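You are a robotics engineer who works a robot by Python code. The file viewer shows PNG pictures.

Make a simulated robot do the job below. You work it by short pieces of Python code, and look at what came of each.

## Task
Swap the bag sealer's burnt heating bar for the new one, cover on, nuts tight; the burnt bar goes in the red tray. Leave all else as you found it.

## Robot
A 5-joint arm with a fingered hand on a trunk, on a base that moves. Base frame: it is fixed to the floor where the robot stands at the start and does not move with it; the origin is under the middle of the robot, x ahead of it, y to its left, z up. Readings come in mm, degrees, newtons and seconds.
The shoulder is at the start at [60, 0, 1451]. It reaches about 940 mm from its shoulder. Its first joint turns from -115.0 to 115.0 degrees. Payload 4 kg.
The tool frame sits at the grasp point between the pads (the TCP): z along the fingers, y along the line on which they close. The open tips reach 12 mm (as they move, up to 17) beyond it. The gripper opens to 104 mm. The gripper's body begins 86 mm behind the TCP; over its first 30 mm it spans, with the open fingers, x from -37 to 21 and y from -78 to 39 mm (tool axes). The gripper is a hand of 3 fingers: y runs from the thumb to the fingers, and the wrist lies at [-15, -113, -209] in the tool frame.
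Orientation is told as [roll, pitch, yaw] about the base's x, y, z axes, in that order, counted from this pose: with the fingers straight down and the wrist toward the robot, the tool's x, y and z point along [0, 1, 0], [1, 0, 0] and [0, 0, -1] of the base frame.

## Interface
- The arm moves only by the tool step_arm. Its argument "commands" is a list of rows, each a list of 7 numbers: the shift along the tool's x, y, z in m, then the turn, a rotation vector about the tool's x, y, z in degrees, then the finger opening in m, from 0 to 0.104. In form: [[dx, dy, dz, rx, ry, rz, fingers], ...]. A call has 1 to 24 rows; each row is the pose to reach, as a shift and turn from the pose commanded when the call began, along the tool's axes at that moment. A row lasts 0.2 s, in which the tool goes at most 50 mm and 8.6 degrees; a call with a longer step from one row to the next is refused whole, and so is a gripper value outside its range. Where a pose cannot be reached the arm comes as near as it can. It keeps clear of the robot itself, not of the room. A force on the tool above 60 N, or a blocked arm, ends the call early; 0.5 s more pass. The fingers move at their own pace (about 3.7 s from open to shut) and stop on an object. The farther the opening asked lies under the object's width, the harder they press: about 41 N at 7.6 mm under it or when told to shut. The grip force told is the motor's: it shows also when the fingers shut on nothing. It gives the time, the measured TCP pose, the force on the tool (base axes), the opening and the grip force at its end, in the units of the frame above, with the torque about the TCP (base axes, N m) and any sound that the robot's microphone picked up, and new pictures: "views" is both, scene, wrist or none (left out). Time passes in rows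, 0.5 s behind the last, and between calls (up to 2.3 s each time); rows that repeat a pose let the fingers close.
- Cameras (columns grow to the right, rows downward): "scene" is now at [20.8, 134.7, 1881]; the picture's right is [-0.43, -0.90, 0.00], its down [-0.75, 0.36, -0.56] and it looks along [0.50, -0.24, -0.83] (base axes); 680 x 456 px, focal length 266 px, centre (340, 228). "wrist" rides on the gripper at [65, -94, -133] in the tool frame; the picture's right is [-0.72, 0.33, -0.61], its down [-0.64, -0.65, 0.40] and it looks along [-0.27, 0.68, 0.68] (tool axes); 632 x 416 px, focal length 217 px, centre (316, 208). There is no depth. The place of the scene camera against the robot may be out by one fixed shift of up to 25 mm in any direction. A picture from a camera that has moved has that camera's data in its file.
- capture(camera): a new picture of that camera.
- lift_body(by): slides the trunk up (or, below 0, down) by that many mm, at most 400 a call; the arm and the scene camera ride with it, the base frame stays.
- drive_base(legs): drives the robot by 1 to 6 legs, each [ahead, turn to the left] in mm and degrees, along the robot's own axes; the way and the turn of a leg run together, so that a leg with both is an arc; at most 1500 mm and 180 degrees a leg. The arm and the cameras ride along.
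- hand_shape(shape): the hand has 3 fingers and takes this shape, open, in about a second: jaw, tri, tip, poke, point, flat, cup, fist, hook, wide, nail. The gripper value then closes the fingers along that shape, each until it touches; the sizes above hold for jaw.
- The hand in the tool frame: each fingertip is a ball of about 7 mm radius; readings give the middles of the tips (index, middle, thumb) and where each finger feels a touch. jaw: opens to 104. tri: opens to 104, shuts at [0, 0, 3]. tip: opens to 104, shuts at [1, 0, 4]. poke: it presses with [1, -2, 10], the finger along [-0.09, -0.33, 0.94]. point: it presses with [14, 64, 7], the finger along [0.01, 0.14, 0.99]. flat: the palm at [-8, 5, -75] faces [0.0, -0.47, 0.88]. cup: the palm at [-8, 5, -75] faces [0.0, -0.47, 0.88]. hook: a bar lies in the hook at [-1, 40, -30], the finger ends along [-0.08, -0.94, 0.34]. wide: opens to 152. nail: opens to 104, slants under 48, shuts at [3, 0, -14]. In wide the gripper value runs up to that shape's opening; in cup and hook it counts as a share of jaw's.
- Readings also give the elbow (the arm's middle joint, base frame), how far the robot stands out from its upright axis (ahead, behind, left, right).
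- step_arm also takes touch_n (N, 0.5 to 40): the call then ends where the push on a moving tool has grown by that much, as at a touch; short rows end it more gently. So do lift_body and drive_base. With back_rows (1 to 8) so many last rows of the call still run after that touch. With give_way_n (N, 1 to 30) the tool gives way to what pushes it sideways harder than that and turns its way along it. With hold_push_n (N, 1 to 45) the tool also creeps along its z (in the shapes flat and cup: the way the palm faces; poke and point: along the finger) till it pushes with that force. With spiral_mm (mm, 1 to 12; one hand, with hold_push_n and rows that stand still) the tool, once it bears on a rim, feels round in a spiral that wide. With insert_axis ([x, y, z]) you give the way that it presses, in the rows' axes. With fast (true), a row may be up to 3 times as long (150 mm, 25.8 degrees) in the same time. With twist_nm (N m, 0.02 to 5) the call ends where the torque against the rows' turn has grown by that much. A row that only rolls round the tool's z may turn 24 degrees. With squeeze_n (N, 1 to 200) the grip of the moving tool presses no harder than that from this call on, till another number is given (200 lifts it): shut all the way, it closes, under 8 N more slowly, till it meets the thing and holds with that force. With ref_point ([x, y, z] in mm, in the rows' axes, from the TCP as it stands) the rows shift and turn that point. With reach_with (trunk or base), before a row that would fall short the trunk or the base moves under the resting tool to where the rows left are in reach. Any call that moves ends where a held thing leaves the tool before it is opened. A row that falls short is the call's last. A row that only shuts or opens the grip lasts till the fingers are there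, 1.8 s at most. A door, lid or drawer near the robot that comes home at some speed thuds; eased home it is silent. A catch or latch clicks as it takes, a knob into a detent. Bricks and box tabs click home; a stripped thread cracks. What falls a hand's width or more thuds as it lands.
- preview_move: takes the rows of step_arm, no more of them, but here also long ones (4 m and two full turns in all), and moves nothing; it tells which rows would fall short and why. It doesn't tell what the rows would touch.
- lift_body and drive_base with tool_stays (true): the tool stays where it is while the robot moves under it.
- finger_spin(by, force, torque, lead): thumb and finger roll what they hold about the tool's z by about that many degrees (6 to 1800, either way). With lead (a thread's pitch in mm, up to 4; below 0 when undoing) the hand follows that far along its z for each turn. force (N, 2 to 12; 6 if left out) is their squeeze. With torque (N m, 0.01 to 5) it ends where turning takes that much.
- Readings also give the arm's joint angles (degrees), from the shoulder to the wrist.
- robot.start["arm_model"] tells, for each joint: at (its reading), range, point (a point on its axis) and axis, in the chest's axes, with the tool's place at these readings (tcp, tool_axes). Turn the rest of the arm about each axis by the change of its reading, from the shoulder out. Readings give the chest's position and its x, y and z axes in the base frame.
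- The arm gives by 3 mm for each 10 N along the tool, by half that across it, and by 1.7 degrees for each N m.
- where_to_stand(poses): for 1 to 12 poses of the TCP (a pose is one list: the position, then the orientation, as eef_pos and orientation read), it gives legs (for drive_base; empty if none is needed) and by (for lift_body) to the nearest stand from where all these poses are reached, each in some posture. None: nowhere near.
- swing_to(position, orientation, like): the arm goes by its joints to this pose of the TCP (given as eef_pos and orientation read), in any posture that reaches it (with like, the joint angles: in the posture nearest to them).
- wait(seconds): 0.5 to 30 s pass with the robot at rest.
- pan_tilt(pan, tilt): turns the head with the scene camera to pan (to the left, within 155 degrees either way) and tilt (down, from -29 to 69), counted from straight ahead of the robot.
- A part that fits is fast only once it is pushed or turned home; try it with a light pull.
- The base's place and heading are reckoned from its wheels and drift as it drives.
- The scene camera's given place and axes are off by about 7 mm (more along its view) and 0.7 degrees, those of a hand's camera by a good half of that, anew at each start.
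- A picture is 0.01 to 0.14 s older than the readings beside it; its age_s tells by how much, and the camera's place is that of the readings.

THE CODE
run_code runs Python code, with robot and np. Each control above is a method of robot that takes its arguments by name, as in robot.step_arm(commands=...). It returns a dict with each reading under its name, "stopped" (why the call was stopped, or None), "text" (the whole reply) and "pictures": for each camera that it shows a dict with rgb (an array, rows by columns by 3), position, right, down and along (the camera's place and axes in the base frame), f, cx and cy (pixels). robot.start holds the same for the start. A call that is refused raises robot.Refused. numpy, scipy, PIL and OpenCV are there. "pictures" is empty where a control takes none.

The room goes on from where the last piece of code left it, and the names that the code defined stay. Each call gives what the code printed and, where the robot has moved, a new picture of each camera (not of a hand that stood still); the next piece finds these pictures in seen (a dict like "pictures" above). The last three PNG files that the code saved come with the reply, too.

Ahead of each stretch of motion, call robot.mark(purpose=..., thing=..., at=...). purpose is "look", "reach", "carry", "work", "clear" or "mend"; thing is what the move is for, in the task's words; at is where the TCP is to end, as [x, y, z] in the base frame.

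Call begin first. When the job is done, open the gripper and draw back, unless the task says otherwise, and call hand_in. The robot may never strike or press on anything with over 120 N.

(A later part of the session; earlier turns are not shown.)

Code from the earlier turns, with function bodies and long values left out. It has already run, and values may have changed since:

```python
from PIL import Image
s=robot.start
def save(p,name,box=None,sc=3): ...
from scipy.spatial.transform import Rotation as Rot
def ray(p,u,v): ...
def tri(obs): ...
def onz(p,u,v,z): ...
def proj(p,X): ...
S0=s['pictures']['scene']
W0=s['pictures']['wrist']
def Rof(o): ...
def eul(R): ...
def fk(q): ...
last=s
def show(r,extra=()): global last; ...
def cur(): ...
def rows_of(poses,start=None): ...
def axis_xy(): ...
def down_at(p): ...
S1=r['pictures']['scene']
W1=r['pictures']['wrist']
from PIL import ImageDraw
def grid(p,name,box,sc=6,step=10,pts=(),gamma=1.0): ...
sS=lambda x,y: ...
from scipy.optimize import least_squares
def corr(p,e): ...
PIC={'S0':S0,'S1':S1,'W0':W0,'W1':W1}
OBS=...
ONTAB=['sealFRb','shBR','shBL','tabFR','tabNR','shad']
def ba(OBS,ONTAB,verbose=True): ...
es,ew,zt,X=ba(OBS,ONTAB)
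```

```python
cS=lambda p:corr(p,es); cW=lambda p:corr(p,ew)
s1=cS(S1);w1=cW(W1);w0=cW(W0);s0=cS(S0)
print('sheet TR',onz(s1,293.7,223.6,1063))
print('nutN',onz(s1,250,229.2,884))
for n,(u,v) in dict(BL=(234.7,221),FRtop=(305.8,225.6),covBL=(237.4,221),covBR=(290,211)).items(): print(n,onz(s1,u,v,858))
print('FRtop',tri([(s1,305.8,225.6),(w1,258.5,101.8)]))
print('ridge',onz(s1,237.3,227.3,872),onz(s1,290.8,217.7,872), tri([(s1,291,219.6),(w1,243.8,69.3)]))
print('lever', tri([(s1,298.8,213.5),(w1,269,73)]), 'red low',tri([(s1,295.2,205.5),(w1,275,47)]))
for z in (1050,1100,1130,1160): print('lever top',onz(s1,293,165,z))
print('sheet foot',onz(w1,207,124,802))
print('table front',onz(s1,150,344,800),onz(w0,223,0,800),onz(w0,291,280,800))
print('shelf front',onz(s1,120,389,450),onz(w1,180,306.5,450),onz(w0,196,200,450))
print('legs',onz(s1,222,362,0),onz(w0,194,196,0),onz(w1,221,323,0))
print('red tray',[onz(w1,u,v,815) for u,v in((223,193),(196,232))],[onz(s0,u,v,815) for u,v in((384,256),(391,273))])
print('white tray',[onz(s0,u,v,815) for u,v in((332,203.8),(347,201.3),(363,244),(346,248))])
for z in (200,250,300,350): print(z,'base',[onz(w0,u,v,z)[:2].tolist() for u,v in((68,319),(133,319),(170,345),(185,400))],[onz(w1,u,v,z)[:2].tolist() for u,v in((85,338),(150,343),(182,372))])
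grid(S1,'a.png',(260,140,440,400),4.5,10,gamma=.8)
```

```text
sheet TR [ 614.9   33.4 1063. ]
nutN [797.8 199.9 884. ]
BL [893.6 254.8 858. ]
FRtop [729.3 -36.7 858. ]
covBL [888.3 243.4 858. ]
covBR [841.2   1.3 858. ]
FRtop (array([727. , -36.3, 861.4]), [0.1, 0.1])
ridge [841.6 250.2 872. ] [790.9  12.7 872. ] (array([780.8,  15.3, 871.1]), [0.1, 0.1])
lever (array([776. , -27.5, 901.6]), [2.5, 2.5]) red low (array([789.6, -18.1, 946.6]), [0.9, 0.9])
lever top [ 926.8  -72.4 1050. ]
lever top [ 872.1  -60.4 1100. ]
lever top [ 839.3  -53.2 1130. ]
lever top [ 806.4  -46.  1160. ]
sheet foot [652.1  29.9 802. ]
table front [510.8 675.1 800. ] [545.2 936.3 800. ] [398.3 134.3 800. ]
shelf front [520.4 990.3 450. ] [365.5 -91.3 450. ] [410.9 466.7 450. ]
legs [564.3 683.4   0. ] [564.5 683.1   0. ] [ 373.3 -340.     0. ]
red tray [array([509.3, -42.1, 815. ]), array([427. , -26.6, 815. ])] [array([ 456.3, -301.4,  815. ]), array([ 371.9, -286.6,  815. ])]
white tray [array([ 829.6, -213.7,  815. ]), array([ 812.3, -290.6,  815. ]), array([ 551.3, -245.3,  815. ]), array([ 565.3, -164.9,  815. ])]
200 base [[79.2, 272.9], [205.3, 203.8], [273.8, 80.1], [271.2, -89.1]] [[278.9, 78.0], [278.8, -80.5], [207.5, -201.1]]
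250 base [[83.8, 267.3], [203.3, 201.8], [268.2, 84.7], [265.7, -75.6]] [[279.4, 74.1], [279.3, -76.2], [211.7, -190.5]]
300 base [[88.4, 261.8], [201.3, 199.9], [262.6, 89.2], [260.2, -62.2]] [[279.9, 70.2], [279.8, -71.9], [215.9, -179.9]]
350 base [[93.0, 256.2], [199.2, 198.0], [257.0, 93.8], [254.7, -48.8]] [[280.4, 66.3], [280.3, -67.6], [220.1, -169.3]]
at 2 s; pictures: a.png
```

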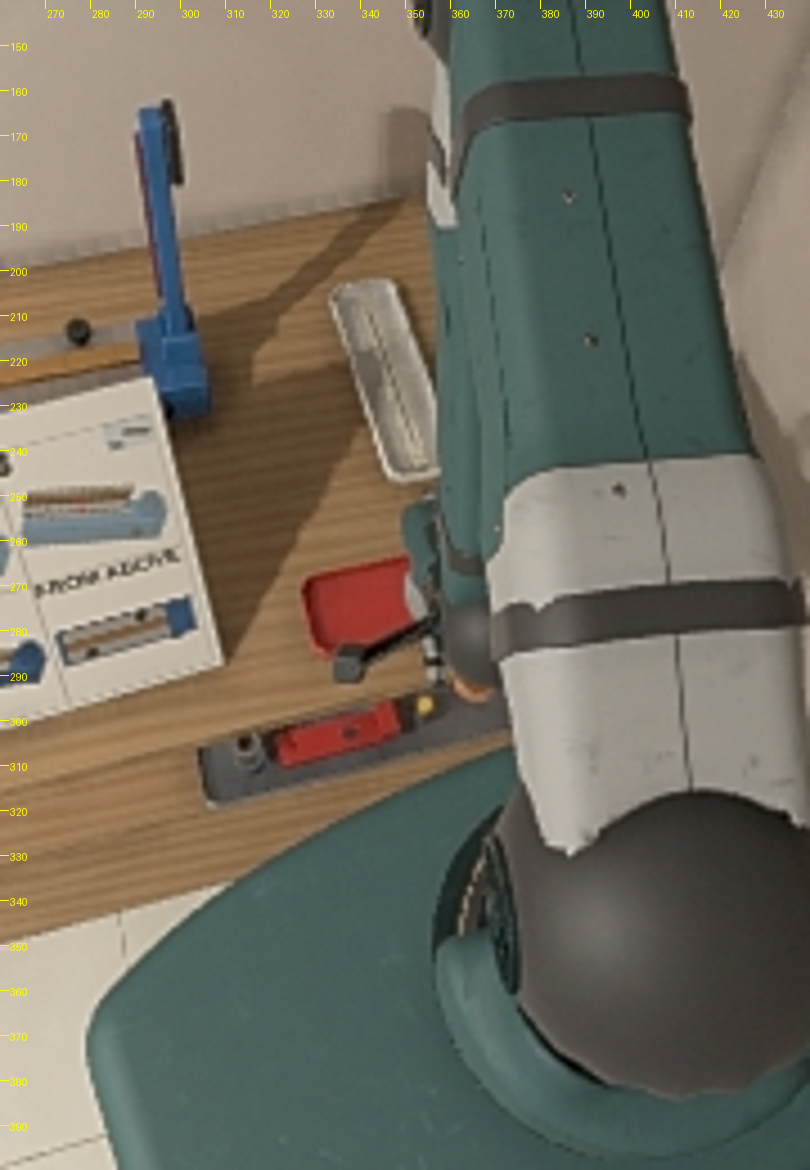

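```python
for z in (1300,1350): print(z,'chest',[onz(s1,u,v,z)[:2].tolist() for u,v in((279,368),(310,336),(370,307),(474,382),(302,455),(370,446))])
for z in (200,800,1200,1500,1600): print(z,'col',[onz(s1,u,v,z)[:2].tolist() for u,v in((514,380),(405,455),(570,455),(590,375),(460,392))])
q=last['joint angles'];p,R=cur()
wr=p+R@np.array([-15,-113,-209.])
grid(S1,'a.png',(310,230,400,320),12,10,pts=[wr,w1['position'],p],gamma=.7)
grid(S1,'b.png',(270,290,680,456),3,20,gamma=.45)
p_=np.array(s['eef_pos']);wr0=p_+Rof(s['orientation'])@np.array([-15,-113,-209.])
grid(s0,'c.png',(200,230,340,350),8,10,pts=[wr0,w0['position'],p_],gamma=.6)
print(proj(s1,wr),np.linalg.norm(wr-s1['position']),proj(s1,w1['position']))
```

```text
1300 chest [[136.3, 199.0], [165.1, 124.3], [165.5, -14.7], [-40.2, -122.4], [-1.5, 204.1], [-38.9, 97.8]]
1350 chest [[126.9, 192.5], [153.2, 124.3], [153.6, -2.4], [-34.1, -100.7], [1.3, 197.2], [-32.9, 100.2]]
200 col [[-261.9, -805.7], [-273.1, -90.5], [-612.8, -811.6], [-423.8, -1207.3], [-180.2, -499.9]]
800 col [[-157.0, -471.3], [-164.2, -13.1], [-381.8, -475.1], [-260.7, -728.6], [-104.7, -275.4]]
1200 col [[-87.1, -248.4], [-91.6, 38.5], [-227.9, -250.8], [-152.0, -409.4], [-54.4, -125.7]]
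1500 col [[-34.7, -81.2], [-37.2, 77.1], [-112.4, -82.5], [-70.5, -170.1], [-16.6, -13.5]]
1600 col [[-17.2, -25.4], [-19.0, 90.0], [-73.9, -26.4], [-43.4, -90.3], [-4.0, 23.9]]
[370.49366569 279.70255264] 692.4758241992688 [338.45316144 285.72009719]
at 2 s; pictures: a.png, b.png, c.png
```

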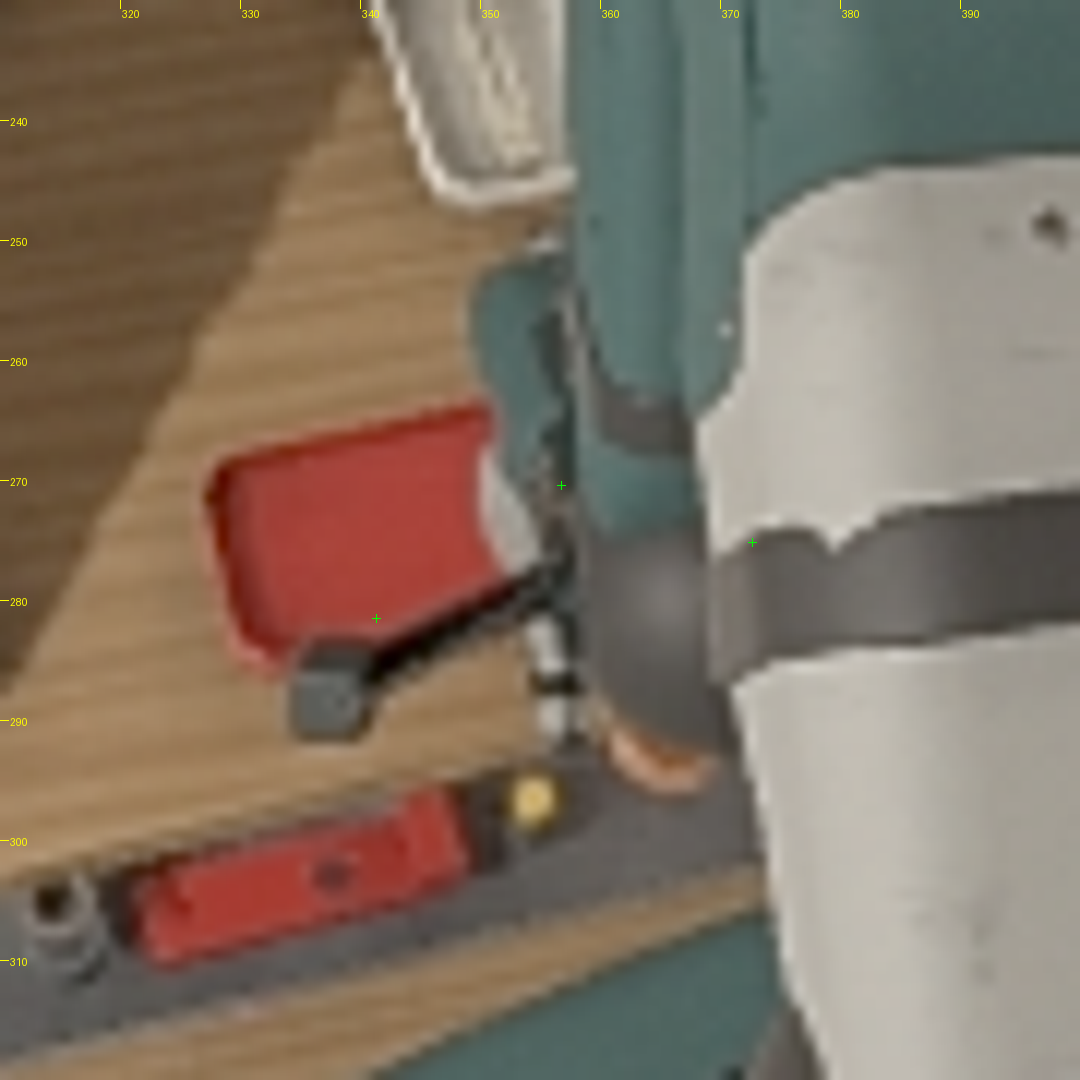

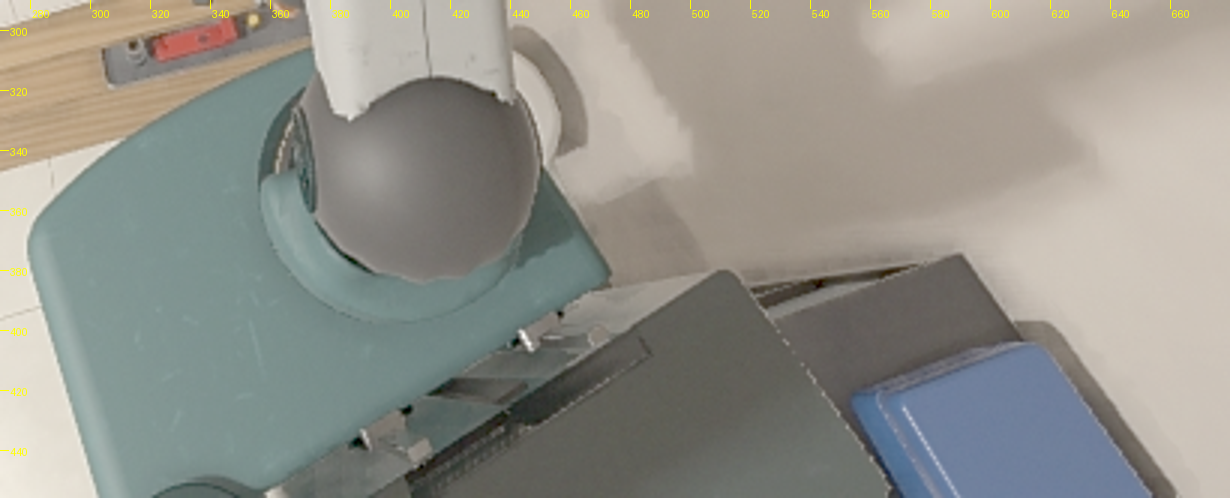

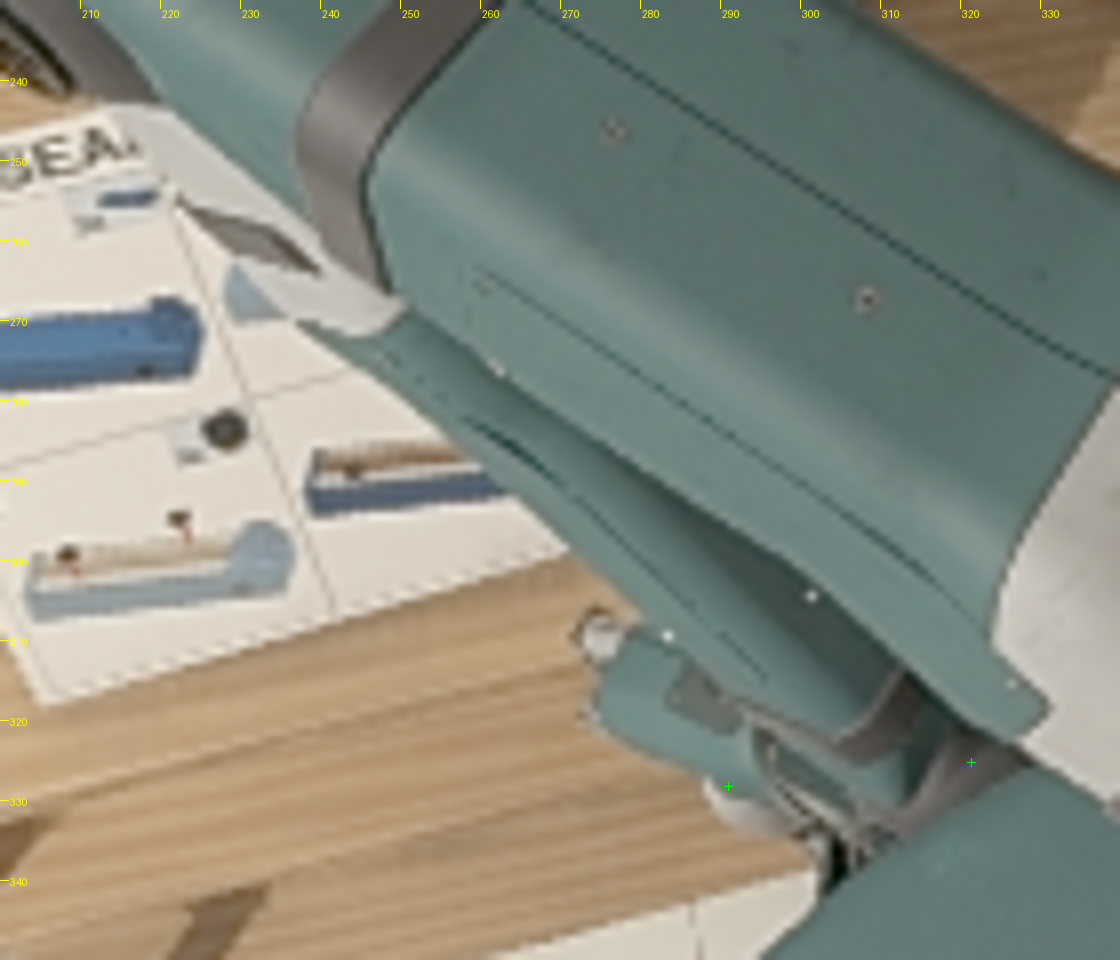

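```python
grid(W0,'a.png',(150,0,330,416),3.5,20,gamma=.6)
grid(S1,'b.png',(0,300,320,456),4,20,gamma=.7)
th=np.radians(-10.1);NN=np.array([np.cos(th),np.sin(th),0]);UU=np.array([-np.sin(th),np.cos(th),0])
nu=lambda p:(round(float(np.dot(p,NN)),1),round(float(np.dot(p,UU)),1))
for z in (100,150,200): print(z,[nu(a) for a in (onz(s1,120,389,z),onz(s1,290,340.5,z),onz(w1,180,306.5,z),onz(w0,196,200,z),onz(w0,222,400,z))])
print([nu(a) for a in (X['tabNR'],onz(s1,150,344,800),onz(w0,291,280,800),X['shTL'],[614.9,33.4,0],X['nutF'],[797.8,199.9,0],X['holeN'],X['holeF'],X['tabFR'],X['sealFRb'])])
```

```text
100 [(420.4, 1297.6), (427.5, 326.0), (421.2, -64.7), (416.2, 699.9), (412.8, -124.3)]
150 [(408.7, 1264.6), (415.6, 320.5), (414.7, -59.2), (402.8, 675.9), (399.5, -109.2)]
200 [(397.0, 1231.5), (403.7, 314.9), (408.2, -53.5), (389.4, 651.8), (386.4, -94.1)]
[(384.8, -292.4), (384.5, 754.2), (368.6, 202.1), (581.1, 563.9), (599.5, 140.7), (808.6, 206.7), (750.4, 336.7), (614.7, -106.0), (821.6, -103.8), (980.1, -293.9), (731.0, 91.0)]
at 2 s; pictures: a.png, b.png
```

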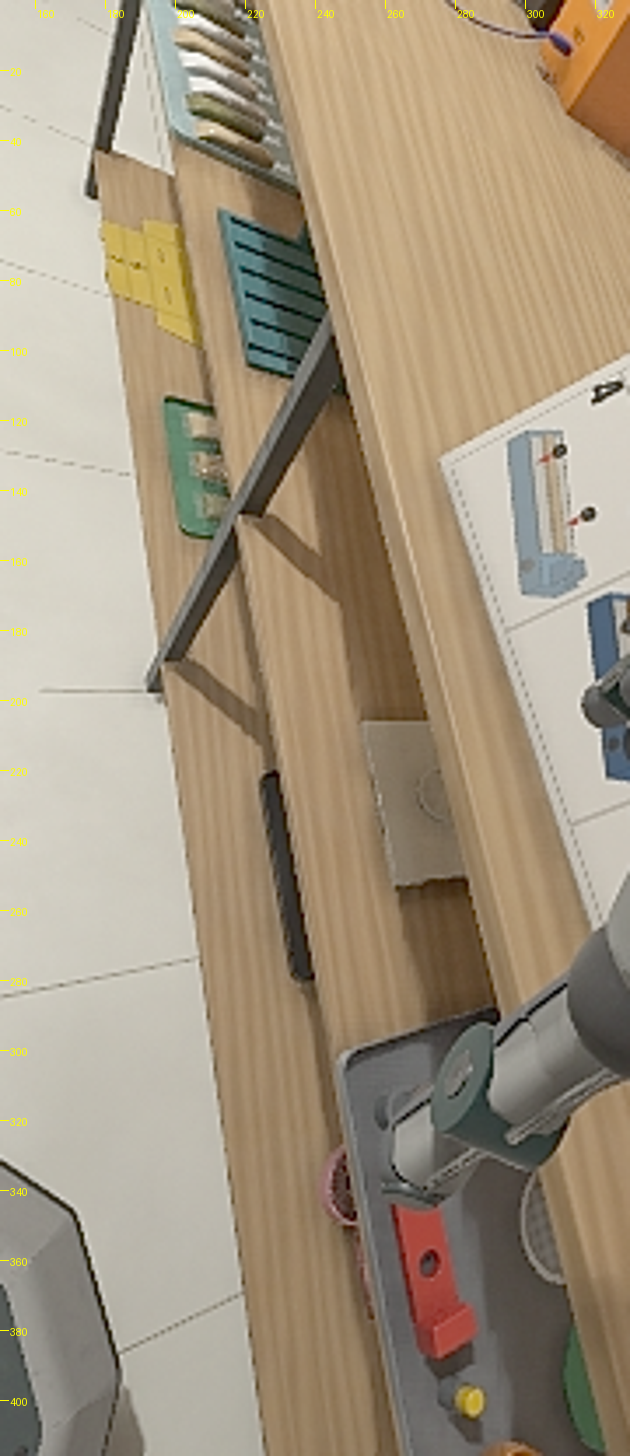

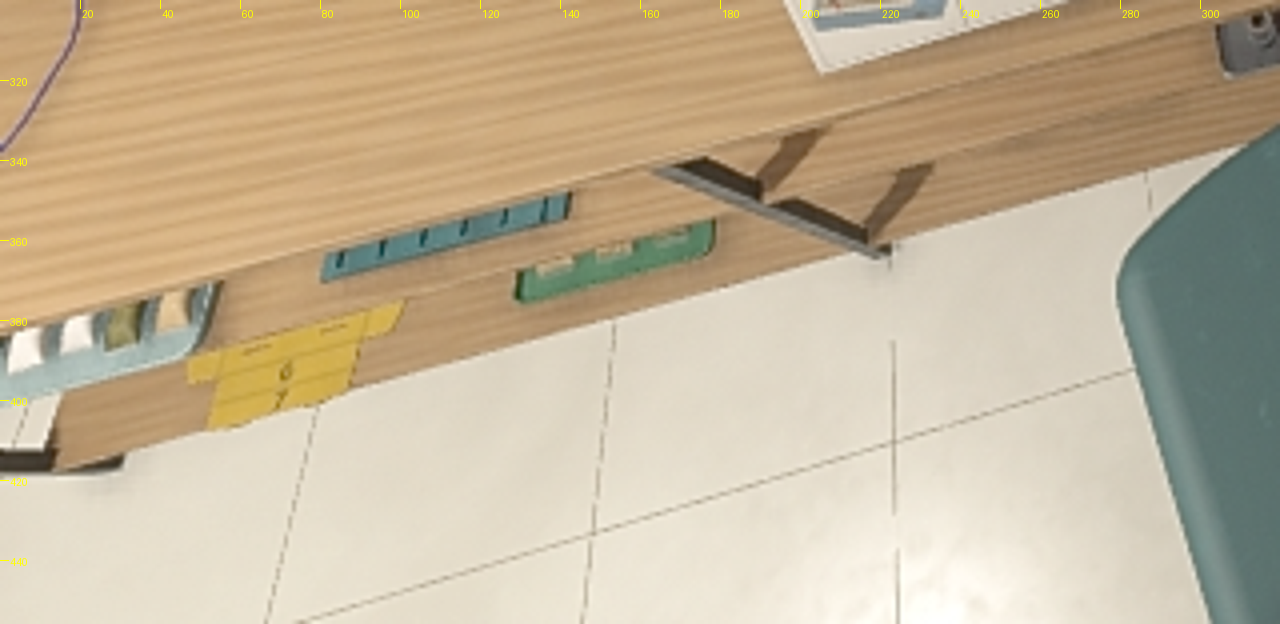

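```python
import cv2
def ortho(p,z,c,size,res=0.5,yaw=0,name=None,gamma=1.0,pts=(),step=20):
    # top view: up = direction yaw, left = +90 deg; size=(along-left, along-up)
    a=np.radians(yaw);f=np.array([np.cos(a),np.sin(a),0]);l=np.array([-np.sin(a),np.cos(a),0])
    W,H=int(size[0]/res),int(size[1]/res)
    jj,ii=np.meshgrid(np.arange(W)+.5,np.arange(H)+.5)
    C=np.array([c[0],c[1],z])
    Pw=C+((W/2-jj)*res)[...,None]*l+((H/2-ii)*res)[...,None]*f
    uv=proj(p,Pw.reshape(-1,3)).reshape(H,W,2).astype('float32')-.5
    im=cv2.remap(np.asarray(p['rgb']).astype('uint8'),uv[...,0],uv[...,1],cv2.INTER_CUBIC)
    if name:
        I=Image.fromarray((255*(im/255.)**gamma).astype('uint8'));d=ImageDraw.Draw(I)
        for k in range(-int(size[0]/2//step),int(size[0]/2//step)+1):
            x=W/2-k*step/res;d.line([(x,0),(x,8)],fill='yellow');d.text((x+2,8),str(k*step),fill='yellow')
        for k in range(-int(size[1]/2//step),int(size[1]/2//step)+1):
            y=H/2-k*step/res;d.line([(0,y),(8,y)],fill='yellow');d.text((10,y-4),str(k*step),fill='yellow')
        for Q in pts:
            Q=np.array([Q[0],Q[1],z])-C;x=W/2-Q@l/res;y=H/2-Q@f/res
            d.line([(x-5,y),(x+5,y)],fill='lime');d.line([(x,y-5),(x,y+5)],fill='lime')
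        I.save(name)
    return im
caps=[robot.capture(camera='scene')['pictures']['scene'] for _ in range(4)]
s1a=dict(s1);s1a['rgb']=np.mean([c['rgb'] for c in caps],0)
im=ortho(s1a,872,(816,131),(400,200),.4,-11.5,'a.png').astype(float)
sc=np.clip(im[...,0]-im[...,2]-35,0,None)
xs=[];ys=[]
for j in range(230,770,10):
    col=sc[200:300,j:j+10].mean(1);xs.append((500-j-5)*.4);ys.append((250-(200.5+(col*np.arange(100)).sum()/col.sum()))*.4)
xs=np.array(xs);ys=np.array(ys);m=(abs(abs(xs)-67)>20)
k=np.polyfit(xs[m],ys[m],1);print(k,'normal yaw',-11.5-np.degrees(k[0]))
```

```text
[ 0.00479038 -1.28074869] normal yaw -11.774468635993712
at 2 s; pictures: a.png
```

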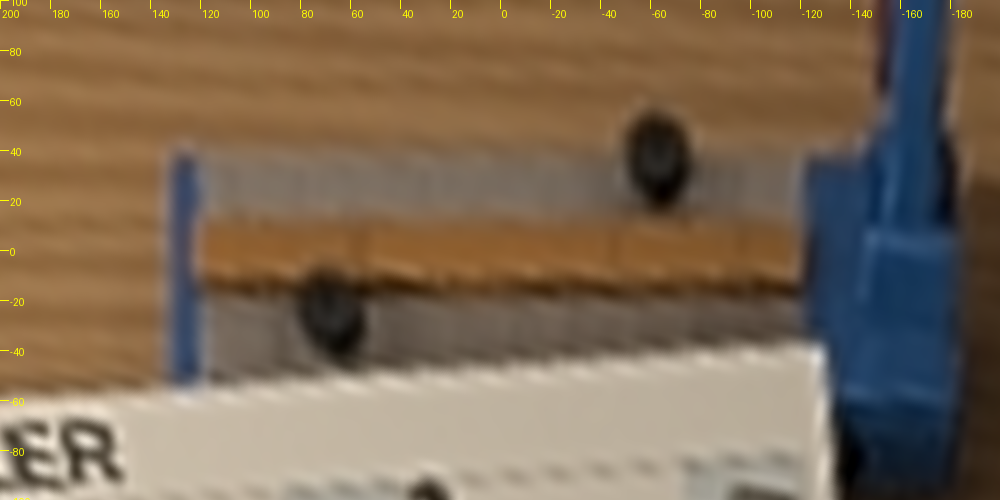

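```python
def sim(legs,st):
    x,y,h=st;h=np.radians(h)
    for d,t in legs:
        t=np.radians(t)
        for i in range(200):
            h+=t/400;x+=d/200*np.cos(h);y+=d/200*np.sin(h);h+=t/400
    return np.array([x,y,np.degrees(h)])
st=last['robot x, y, heading']
goal=np.array([146.2,255.1-3.3,-11.8])
mk=lambda v:[[45,v[0]],[v[1],0],[85,goal[2]-st[2]-v[0]]]
o=least_squares(lambda v:(sim(mk(v),st)-goal)[:2],[75,170]);legs=[[round(float(a),1),round(float(b),1)] for a,b in mk(o.x)]
print(legs,'bin',onz(w1,268,392,300),onz(w1,262,351,300),onz(w1,218,392,300))
robot.mark(purpose='reach',thing='stand square to the bag sealer',at=[473,96,1028])
r=show(robot.drive_base(legs=legs));print(r['text'])
S2=r['pictures']['scene'];PIC['S2']=S2
```

```text
[[45.0, 75.8], [193.9, 0.0], [85.0, -87.5]] bin [ 166.4 -471.2  300. ] [ 281.4 -422.2  300. ] [ 169.1 -299.3  300. ]
{'stopped': None, 'time': 11.0, 'eef_pos': [458.6, 96.5, 1029.0], 'orientation': [0.1, 0.1, -32.7], 'contact_force': [0.5, 0.1, 0.1], 'torque': [-0.02, -0.02, 0.03], 'opening': 103.7, 'grasp_force': 0.1, 'joint angles': [19.7, 63.2, 0.0, 144.0, 0.0, -64.0, 0.2], 'robot x, y, heading': [134.7, 260.1, -12.7], 'chest position': [134.0, 258.6, 1450.8]}
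time: 11.0
eef_pos: [458.6, 96.5, 1029.0]
orientation: [0.1, 0.1, -32.7]
contact_force: [0.5, 0.1, 0.1]
torque: [-0.02, -0.02, 0.03]
opening: 103.7
grasp_force: 0.1
shape: jaw
fingertips: [[5.9, 57.8, 2.6], [-11.2, 58.9, 4.1], [-0.2, -59.5, 2.2]]
joint angles: [19.7, 63.2, 0.0, 144.0, 0.0, -64.0, 0.2]
elbow: [461.6, 75.5, 1571.1]
trunk travel left (down, up): [-964.0, 26.0]
robot x, y, heading: [134.7, 260.1, -12.7]
stands out: [440.0, 286.0, 326.0, 326.0]
chest position: [134.0, 258.6, 1450.8]
chest axes: [[0.9754, -0.2202, 0.0003], [0.2202, 0.9754, 0.0], [-0.0003, 0.0, 1.0]]
head pan, tilt: [-25.4, 56.1]
at 11 s; pictures: scene, wrist
```

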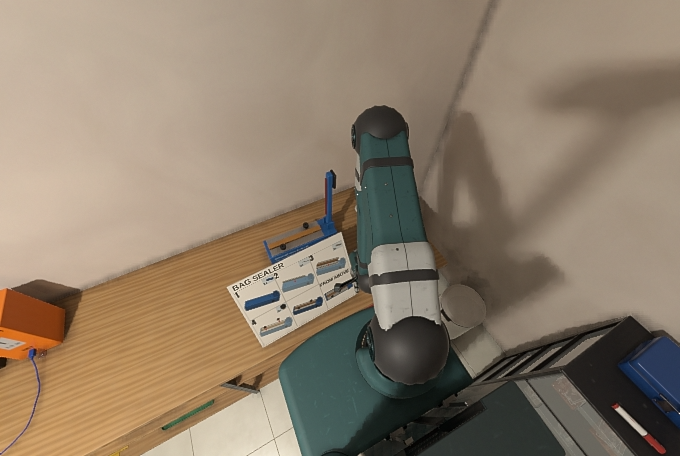

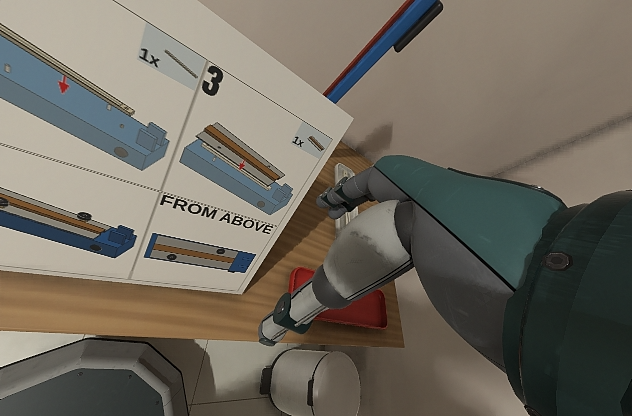

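```python
W2=seen['wrist'];S2=seen['scene'];PIC['W2']=W2;PIC['S2']=S2
pts=[X[k] for k in X]+[np.array([614.9,33.4,1063]),np.array([797.8,199.9,884])]
grid(cS(S2),'a.png',(215,205,375,355),8,10,pts=pts,gamma=.9)
grid(cW(W2),'b.png',(130,100,420,360),4.5,10,pts=pts,gamma=.7)
grid(cW(W2),'c.png',(0,10,240,190),5,10,gamma=.7)
```

```text
at 11 s; pictures: a.png, b.png, c.png
```

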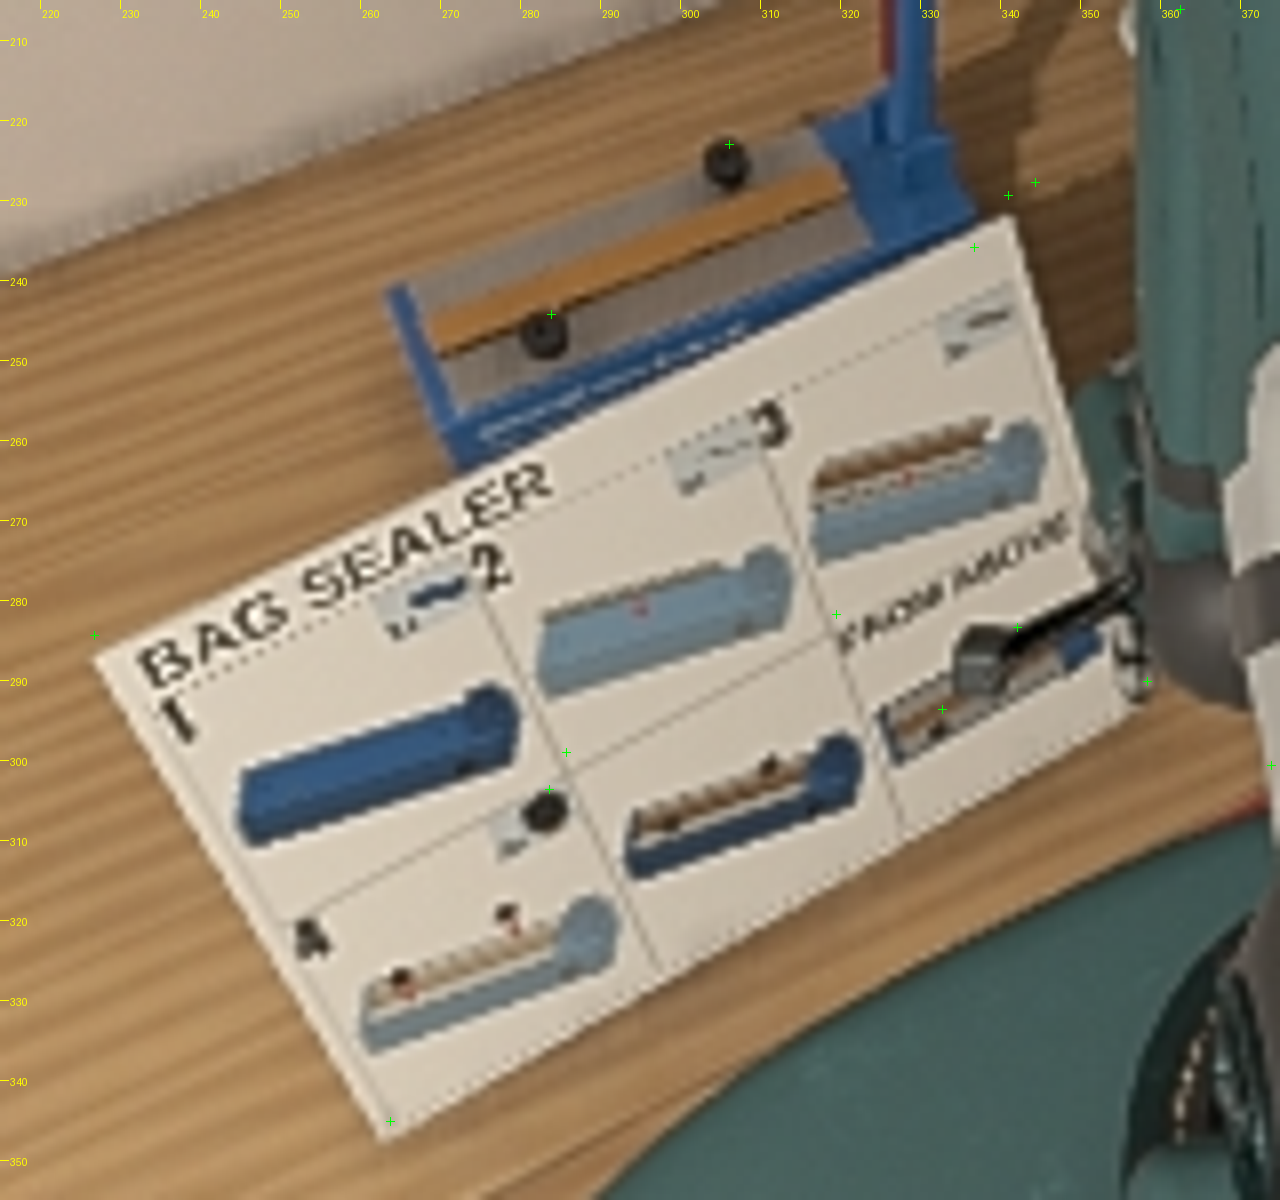

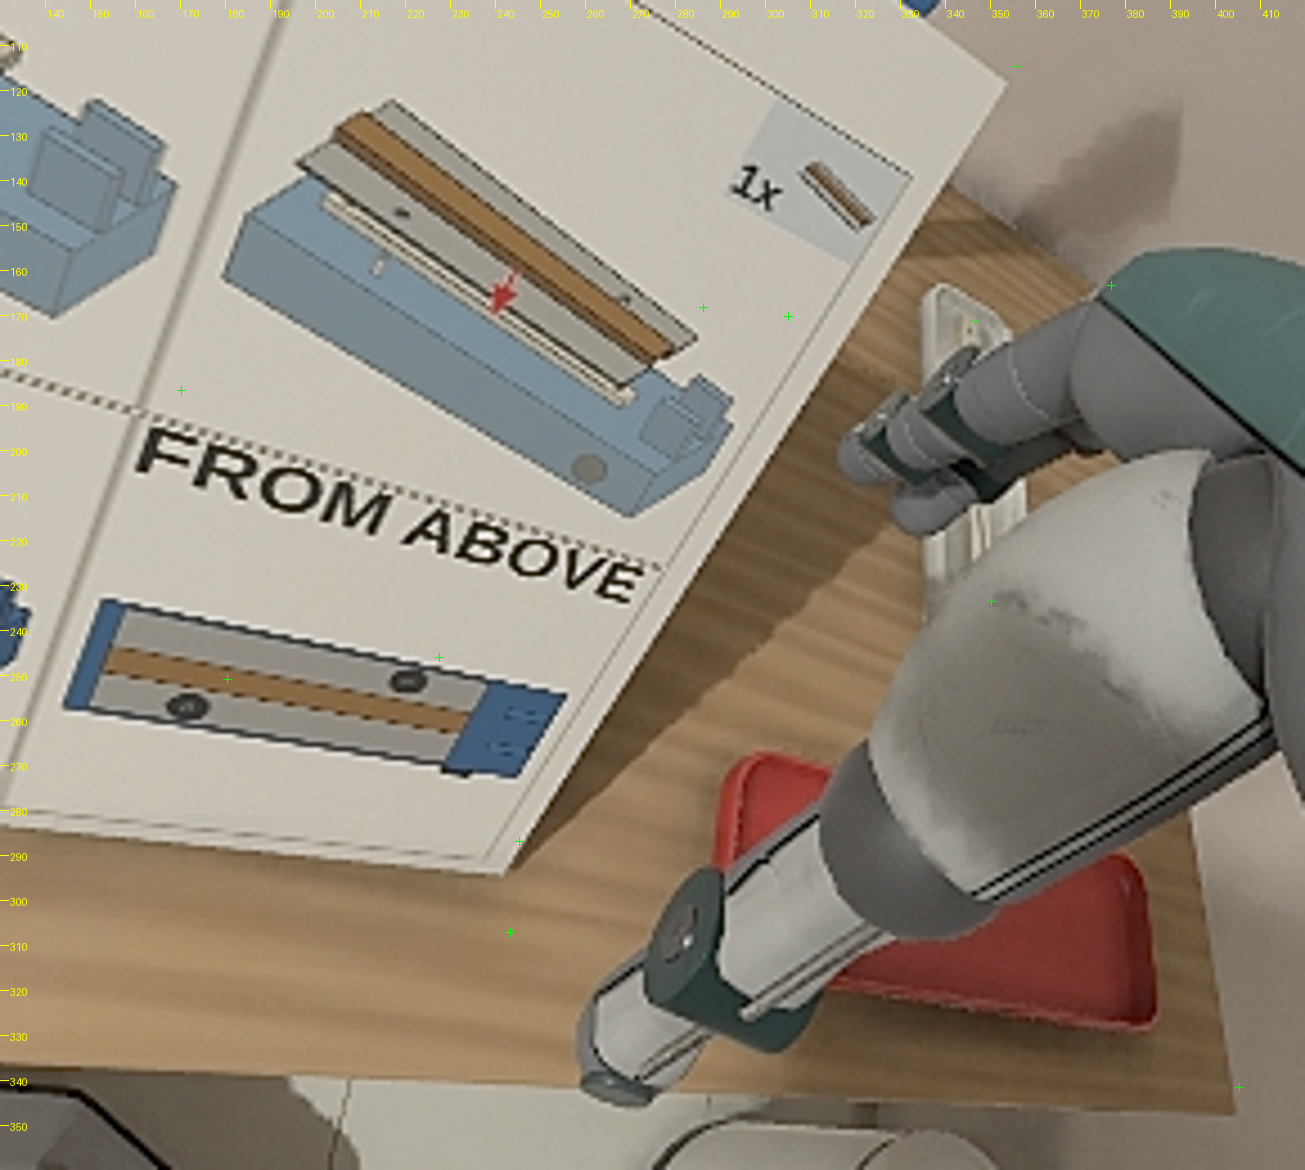

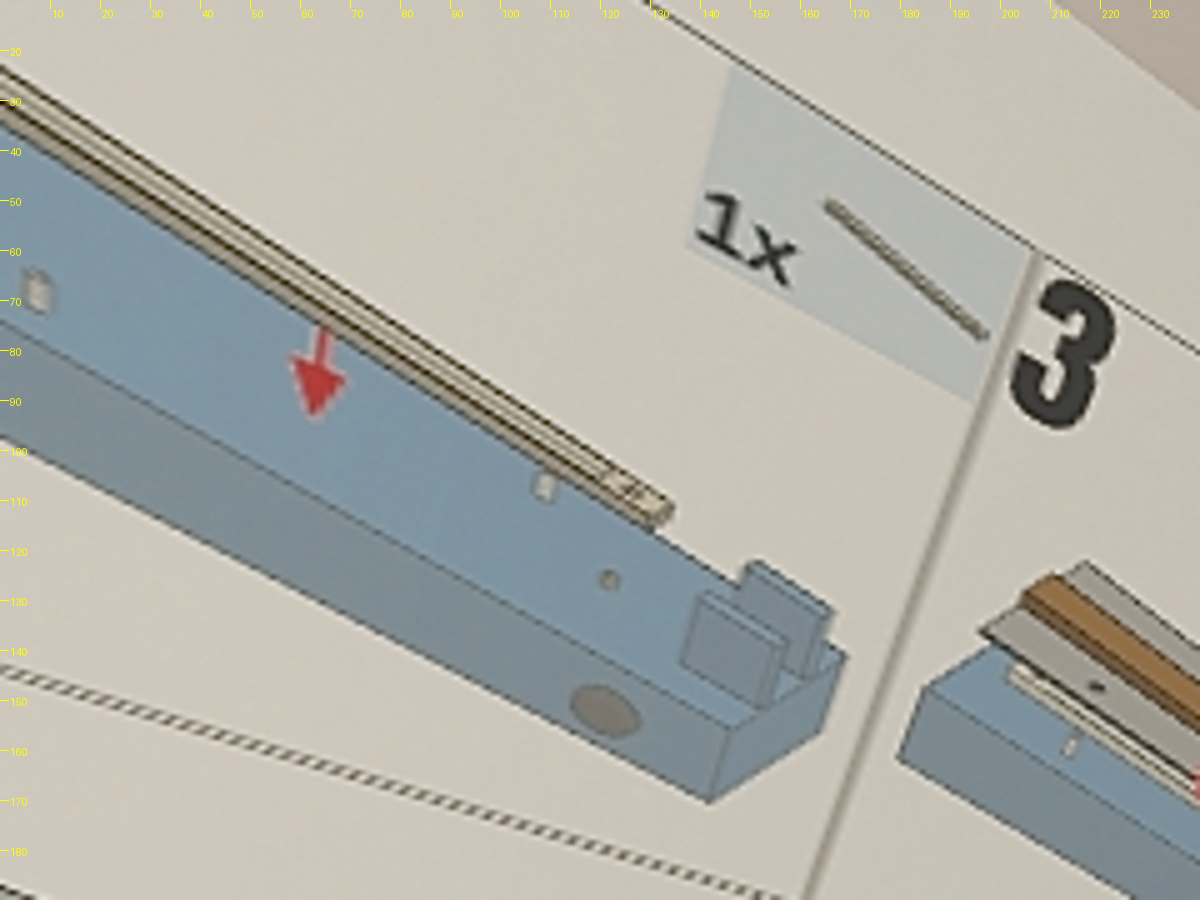

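```python
OBS['shTR']=[('W2',354,118.3),('S2',341.7,231.6),('S1',293.7,223.6)]
OBS['shTL'].append(('S2',226.4,287.2));OBS['shBL'].append(('S2',263,347.8));OBS['shBR'].append(('W2',242,294.3))
OBS['tabNR'].append(('W2',404.6,347.3));OBS['nutF'].append(('S2',305.6,224.7));OBS['pnut'].append(('S2',283.1,306.4))
OBS['px1'].append(('S2',285.6,301.8));OBS['px2']+=[('S2',319,284),('W2',160.8,191.7)]
OBS['pn1']+=[('S2',332.3,296.2),('W2',171.6,257.1)];OBS['pn2'].append(('W2',220.8,251.4))
OBS['nutN']=[('S1',249.8,229.2),('S2',282.8,246.4)]
OBS['sealBL']=[('S1',234.7,221),('S2',263,241)]
OBS['sealFRt']=[('S1',305.8,225.6),('W1',258.5,101.8),('S2',337,230.8)]
OBS['holeF'].append(('W2',345.3,173.3))
GRP={'S0':0,'S1':0,'W0':0,'W1':0}   # pictures from earlier stands
def shiftp(p,o):
    Q=Rot.from_euler('z',o[2],degrees=True).as_matrix();q=dict(p)
    q['position']=Q@np.array(p['position'])+[o[0],o[1],0]
    for k in('right','down','along'): q[k]=Q@np.array(p[k])
    return q
def ba(OBS,ONTAB,verbose=True,extra=None):
    names=list(OBS);X0=[tri([(PIC[k],u,v) for k,u,v in OBS[n]])[0] for n in names];ng=max(GRP.values())+1
    used={o[0] for n in names for o in OBS[n]}
    def cams(x):
        C={}
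        for k in used:
            c=corr(PIC[k],x[:6] if k[0]=='S' else x[6:12])
            C[k]=shiftp(c,x[13+3*GRP[k]:16+3*GRP[k]]) if k in GRP else c
        return C
    def f(x):
        es,ew,zt=x[:6],x[6:12],x[12];X=x[13+3*ng:].reshape(-1,3);C=cams(x)
        r=[*(es[:3]/14),*(es[3:]/.5),*(ew[:3]/3),*(ew[3:]/.3),*(x[13:13+3*ng]/np.tile([20,20,2],ng))]
        for n,P_ in zip(names,X):
            for k,u,v in OBS[n]: r+=list((proj(C[k],P_)-[u,v])/.4)
            if n in ONTAB: r.append((P_[2]-zt)/1.5)
        if extra: r+=list(extra(dict(zip(names,X)),ew))
        return np.array(r)
    o=least_squares(f,np.r_[np.zeros(12),800,np.zeros(3*ng),np.ravel(X0)],loss='soft_l1')
    x=o.x;sd=np.sqrt(np.diag(np.linalg.pinv(o.jac.T@o.jac)))
    print('es',x[:6].round(2),'ew',x[6:12].round(2),'+-',sd[6:12].round(2),'zt',x[12].round(1),'odo',x[13:13+3*ng].round(2),'cost',round(o.cost,1))
    X=dict(zip(names,x[13+3*ng:].reshape(-1,3)));C=cams(x)
    if verbose:
        for n in names: print(n,X[n].round(1),'max res',max((round(float(np.linalg.norm(proj(C[k],X[n])-[u,v])),1),k) for k,u,v in OBS[n]))
    return x[:6],x[6:12],x[12],X,C
es,ew,zt,X,CAM=ba(OBS,ONTAB)
```

```text
es [ 4.76  1.29 14.64  0.64  0.16 -0.39] ew [ 2.77 -1.15  2.39  0.11  0.19 -0.08] +- [3.17 2.89 3.72 0.21 0.24 0.2 ] zt 801.3 odo [-8.93  8.88 -0.22] cost 24.0
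sealFRb [726.9 -32.5 801.7] max res (0.4, 'W0')
holeN [ 578.6 -206.1  811.6] max res (0.5, 'S0')
holeF [ 784.  -241.5  813.7] max res (0.2, 'W2')
shBR [455.8  60.5 803.3] max res (0.4, 'W1')
shBL [511.8 479.1 801.2] max res (0.3, 'S1')
shTL [ 662.2  459.3 1064.7] max res (0.2, 'S1')
tabFR [ 904.6 -456.6  800.9] max res (1.1, 'S0')
tabNR [ 318.1 -347.1  800.4] max res (0.7, 'S0')
nutF [827.9  67.8 883.6] max res (0.3, 'S1')
pnut [556.9 343.4 913.8] max res (0.2, 'S1')
px1 [562.1 328.4 923.9] max res (0.1, 'S1')
px2 [541.6 193.7 925.9] max res (0.3, 'S2')
pn1 [496.5 167.1 851.3] max res (0.3, 'W2')
pn2 [501.4 116.5 871.8] max res (0.2, 'S1')
shad [741.1 -90.2 801. ] max res (1.7, 'W1')
redh [448.7 -66.2 466.7] max res (0.6, 'W1')
shTR [ 606.    39.9 1063.6] max res (0.5, 'S2')
nutN [798.4 207.6 875.5] max res (0.0, 'S2')
sealBL [884.1 260.3 862.4] max res (0.0, 'S2')
sealFRt [724.3 -31.  858.6] max res (0.9, 'S2')
at 11 s; pictures: none, as the robot has not moved
```

```python
from scipy.interpolate import PchipInterpolator
WR=np.array([-15,-113,-209.]);AX=np.array([0,.6018,.7986]);L1,L2=341.3,356.6
SC=np.array([809.5,137.5,860]);SY=-12.0
def sframe():
    a=np.radians(SY);return np.array([-np.sin(a),np.cos(a),0]),np.array([np.cos(a),np.sin(a),0])
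def sp(l,f,z): Lv,Fv=sframe();return np.array([SC[0],SC[1],z])+l*Lv+f*Fv
def sl(p): Lv,Fv=sframe();d=np.array(p)-SC;return np.array([d@Lv,d@Fv,p[2]]).round(1)
def elbow_of(w,shz):
    S=np.r_[axis_xy(),shz];d=w-S;r=np.hypot(*d[:2]);D=np.linalg.norm(d)
    if D>L1+L2-1: return None
    el=np.arctan2(d[2],r)+np.arccos((L1**2+D**2-L2**2)/(2*L1*D))
    return S+L1*np.r_[d[:2]/r*np.cos(el),np.sin(el)]
def d_rect(P_,o,a,b):
    d=P_-o;s_=np.clip(d@a/(a@a),0,1);t=np.clip(d@b/(b@b),0,1);return np.linalg.norm(d-s_[:,None]*a-t[:,None]*b,axis=1)
HAND=[([70,-103,-143],18),([35,-85,-145],10),([0,-50,-60],20),([0,-60,-10],10),([0,55,-40],20),([0,59,0],12),([-5,20,-85],28),([-8,-30,-100],35)]
def clear(p,R,shz=None):
    shz=shz or last['chest position'][2]
    w=p+R@WR;e=elbow_of(w,shz)
    if e is None: return (-999,-999,-999)
    S_=[(p+R@np.array(c),r) for c,r in HAND]+[(w+R@AX*t,36) for t in(0,25,50,75,100)]+[(w+(e-w)*t,36+16*t) for t in np.linspace(0,1,15)]
    P_=np.array([a for a,b in S_]);rr=np.array([b for a,b in S_])
    ds=d_rect(P_,X['shTR'],X['shTL']-X['shTR'],X['shBR']-X['shTR'])-rr-3
    dl=d_rect(P_,sp(-160,0,860),sp(-185,0,860)-sp(-160,0,860),np.array([0,0,330.]))-rr-14
    dw=975-P_@NN-rr
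    return ds.min().round(),dl.min().round(),dw.min().round()
def topol(p): d=np.array(p[:2])-axis_xy();return np.array([np.arctan2(d[1],d[0]),np.hypot(*d),p[2]])
def frpol(v): return np.r_[axis_xy()+v[1]*np.array([np.cos(v[0]),np.sin(v[0])]),v[2]]
def path(wps,g,vmax=40,amax=6,start=None):
    # smooth fingers-down path through waypoints, eased at both ends
    Q=np.array([topol(cur()[0] if start is None else start)]+[topol(w) for w in wps])
    Cc=np.array([frpol(q) for q in Q]);t=np.r_[0,np.cumsum(np.linalg.norm(np.diff(Cc,axis=0),axis=1)+1e-6)]
    f=PchipInterpolator(t,Q);tt=np.linspace(0,t[-1],400);V=f(tt);Pp=np.array([frpol(v) for v in V])
    c=np.r_[0,np.cumsum(np.maximum(np.linalg.norm(np.diff(Pp,axis=0),axis=1)/vmax,abs(np.degrees(np.diff(V[:,0])))/amax))]
    n=int(np.ceil(c[-1]+1.0));w=np.ones(n)
    if n>=4: w[[0,-1]]=.4;w[[1,-2]]=.85
    if c[-1]/w.sum()>1.1: w=np.insert(w,n//2,1)
    out=[]
    for k in np.cumsum(w)/w.sum()*c[-1]:
        p=frpol(f(np.interp(k,c,tt)));out.append((p,down_at(p),g))
    return out
def check(P,shz=None): print(len(P),'rows; min clearance sheet/lever/wall',np.min([clear(p,R,shz) for p,R,g in P],axis=0))
def run(P,views='none',**kw):
    for i in range(0,len(P),24):
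        r=robot.step_arm(commands=rows_of(P[i:i+24]),views=views if i+24>=len(P) else 'none',**kw);show(r)
        if r['stopped']: break
    return r
def mark(pu,th,at): robot.mark(purpose=pu,thing=th,at=[round(float(x),1) for x in at])
nF=sp(-65,30,884);nN=sp(65,-30,884)
for nm,p in dict(nF=nF,nN=nN,bar=sp(0,0,872),cov=sp(0,125,815),nutpark=sp(200,110,822),nutpark2=sp(250,90,822)).items(): print(nm,p.round(),nu(p),eul(down_at(p))[2].round(1),clear(p,down_at(p),1320))
H=sp(-20,40,1120)
P=path([[500,135,1115],[640,135,1130],H],70);check(P)
print(robot.preview_move(commands=rows_of(P))['text']);print(clear(H-[0,0,130],down_at(H),1320))
```

```text
nF [825.  68. 884.] (800.7, 211.4) -17.0 (np.float64(58.0), np.float64(38.0), np.float64(100.0))
nN [794. 207. 884.] (745.0, 343.3) -5.1 (np.float64(20.0), np.float64(169.0), np.float64(155.0))
bar [810. 138. 872.] (772.8, 277.3) -11.3 (np.float64(33.0), np.float64(104.0), np.float64(127.0))
cov [932. 112. 815.] (897.8, 273.2) -11.4 (-999, -999, -999)
nutpark [959. 310. 822.] (889.4, 473.6) 3.7 (-999, -999, -999)
nutpark2 [950. 363. 822.] (871.1, 524.2) 7.7 (-999, -999, -999)
13 rows; min clearance sheet/lever/wall [47. 87. 88.]
would fall short: row 2, 3, 4 (row 2: joint 3 at its end (1 is at the shoulder); short by 23.0 mm and 2.0 degrees; another posture of the arm reaches the last pose; with reach_with the robot looks for a place from which the rows are in reach)
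fingertips at the last pose, as now bent (base frame): [[903.0, 103.0, 1116.0], [900.0, 86.0, 1115.0], [787.0, 123.0, 1117.0]]
(np.float64(127.0), np.float64(77.0), np.float64(88.0))
at 11 s; pictures: scene, wrist
```

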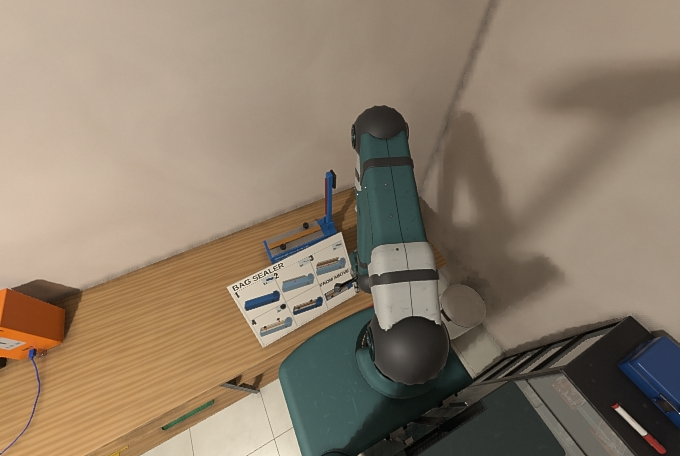

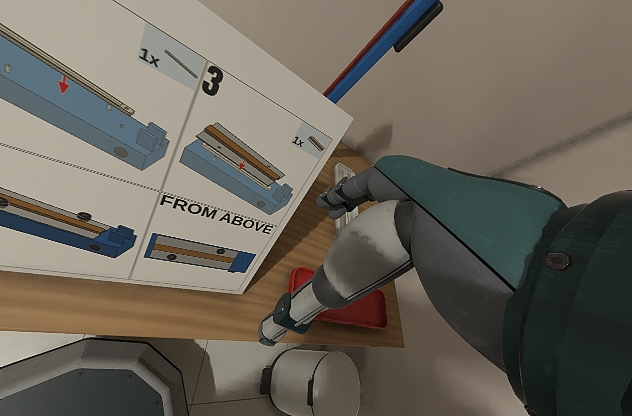

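```python
for nm,p in dict(nF=nF,nN=nN,bar=sp(0,0,872),cov=sp(0,120,815),nutpark=sp(170,80,822),nutpark2=sp(210,70,822)).items(): print(nm,clear(p,down_at(p),1265))
H=sp(-40,25,1160)
P=path([frpol([np.radians(-22),362,1100]),frpol([np.radians(-17),460,1150]),H],60);check(P)
t=robot.preview_move(commands=rows_of(P))['text'];print(t)
if t.startswith('every'):
    mark('reach','far nut',H)
    r=run(P,'both');PIC['W3']=W3=r['pictures']['wrist'];PIC['S3']=r['pictures']['scene']
    grid(cW(W3),'a.png',(110,220,370,416),5,10,pts=[nF,nN,X['shTR'],X['sealBL'],X['sealFRt']],gamma=.7)
```

```text
nF (np.float64(56.0), np.float64(38.0), np.float64(100.0))
nN (np.float64(20.0), np.float64(169.0), np.float64(155.0))
bar (np.float64(32.0), np.float64(104.0), np.float64(127.0))
cov (np.float64(31.0), np.float64(93.0), np.float64(7.0))
nutpark (np.float64(38.0), np.float64(233.0), np.float64(43.0))
nutpark2 (np.float64(34.0), np.float64(263.0), np.float64(52.0))
12 rows; min clearance sheet/lever/wall [ 34.  76. 104.]
every row is in reach
fingertips at the last pose, as now bent (base frame): [[884.0, 85.0, 1156.0], [880.0, 68.0, 1155.0], [769.0, 108.0, 1157.0]]
{'stopped': None, 'time': 14.1, 'eef_pos': [826.2, 95.9, 1160.1], 'orientation': [0.0, 0.2, -14.7], 'contact_force': [0.0, -1.0, 0.3], 'torque': [0.0, -0.03, -0.02], 'opening': 59.4, 'grasp_force': 0.1, 'joint angles': [2.1, 52.3, 0.0, 90.2, 0.0, 0.6, 0.0], 'robot x, y, heading': [134.6, 260.1, -12.7], 'chest position': [134.4, 258.6, 1450.8]}
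at 14 s; pictures: scene, wrist, a.png
```

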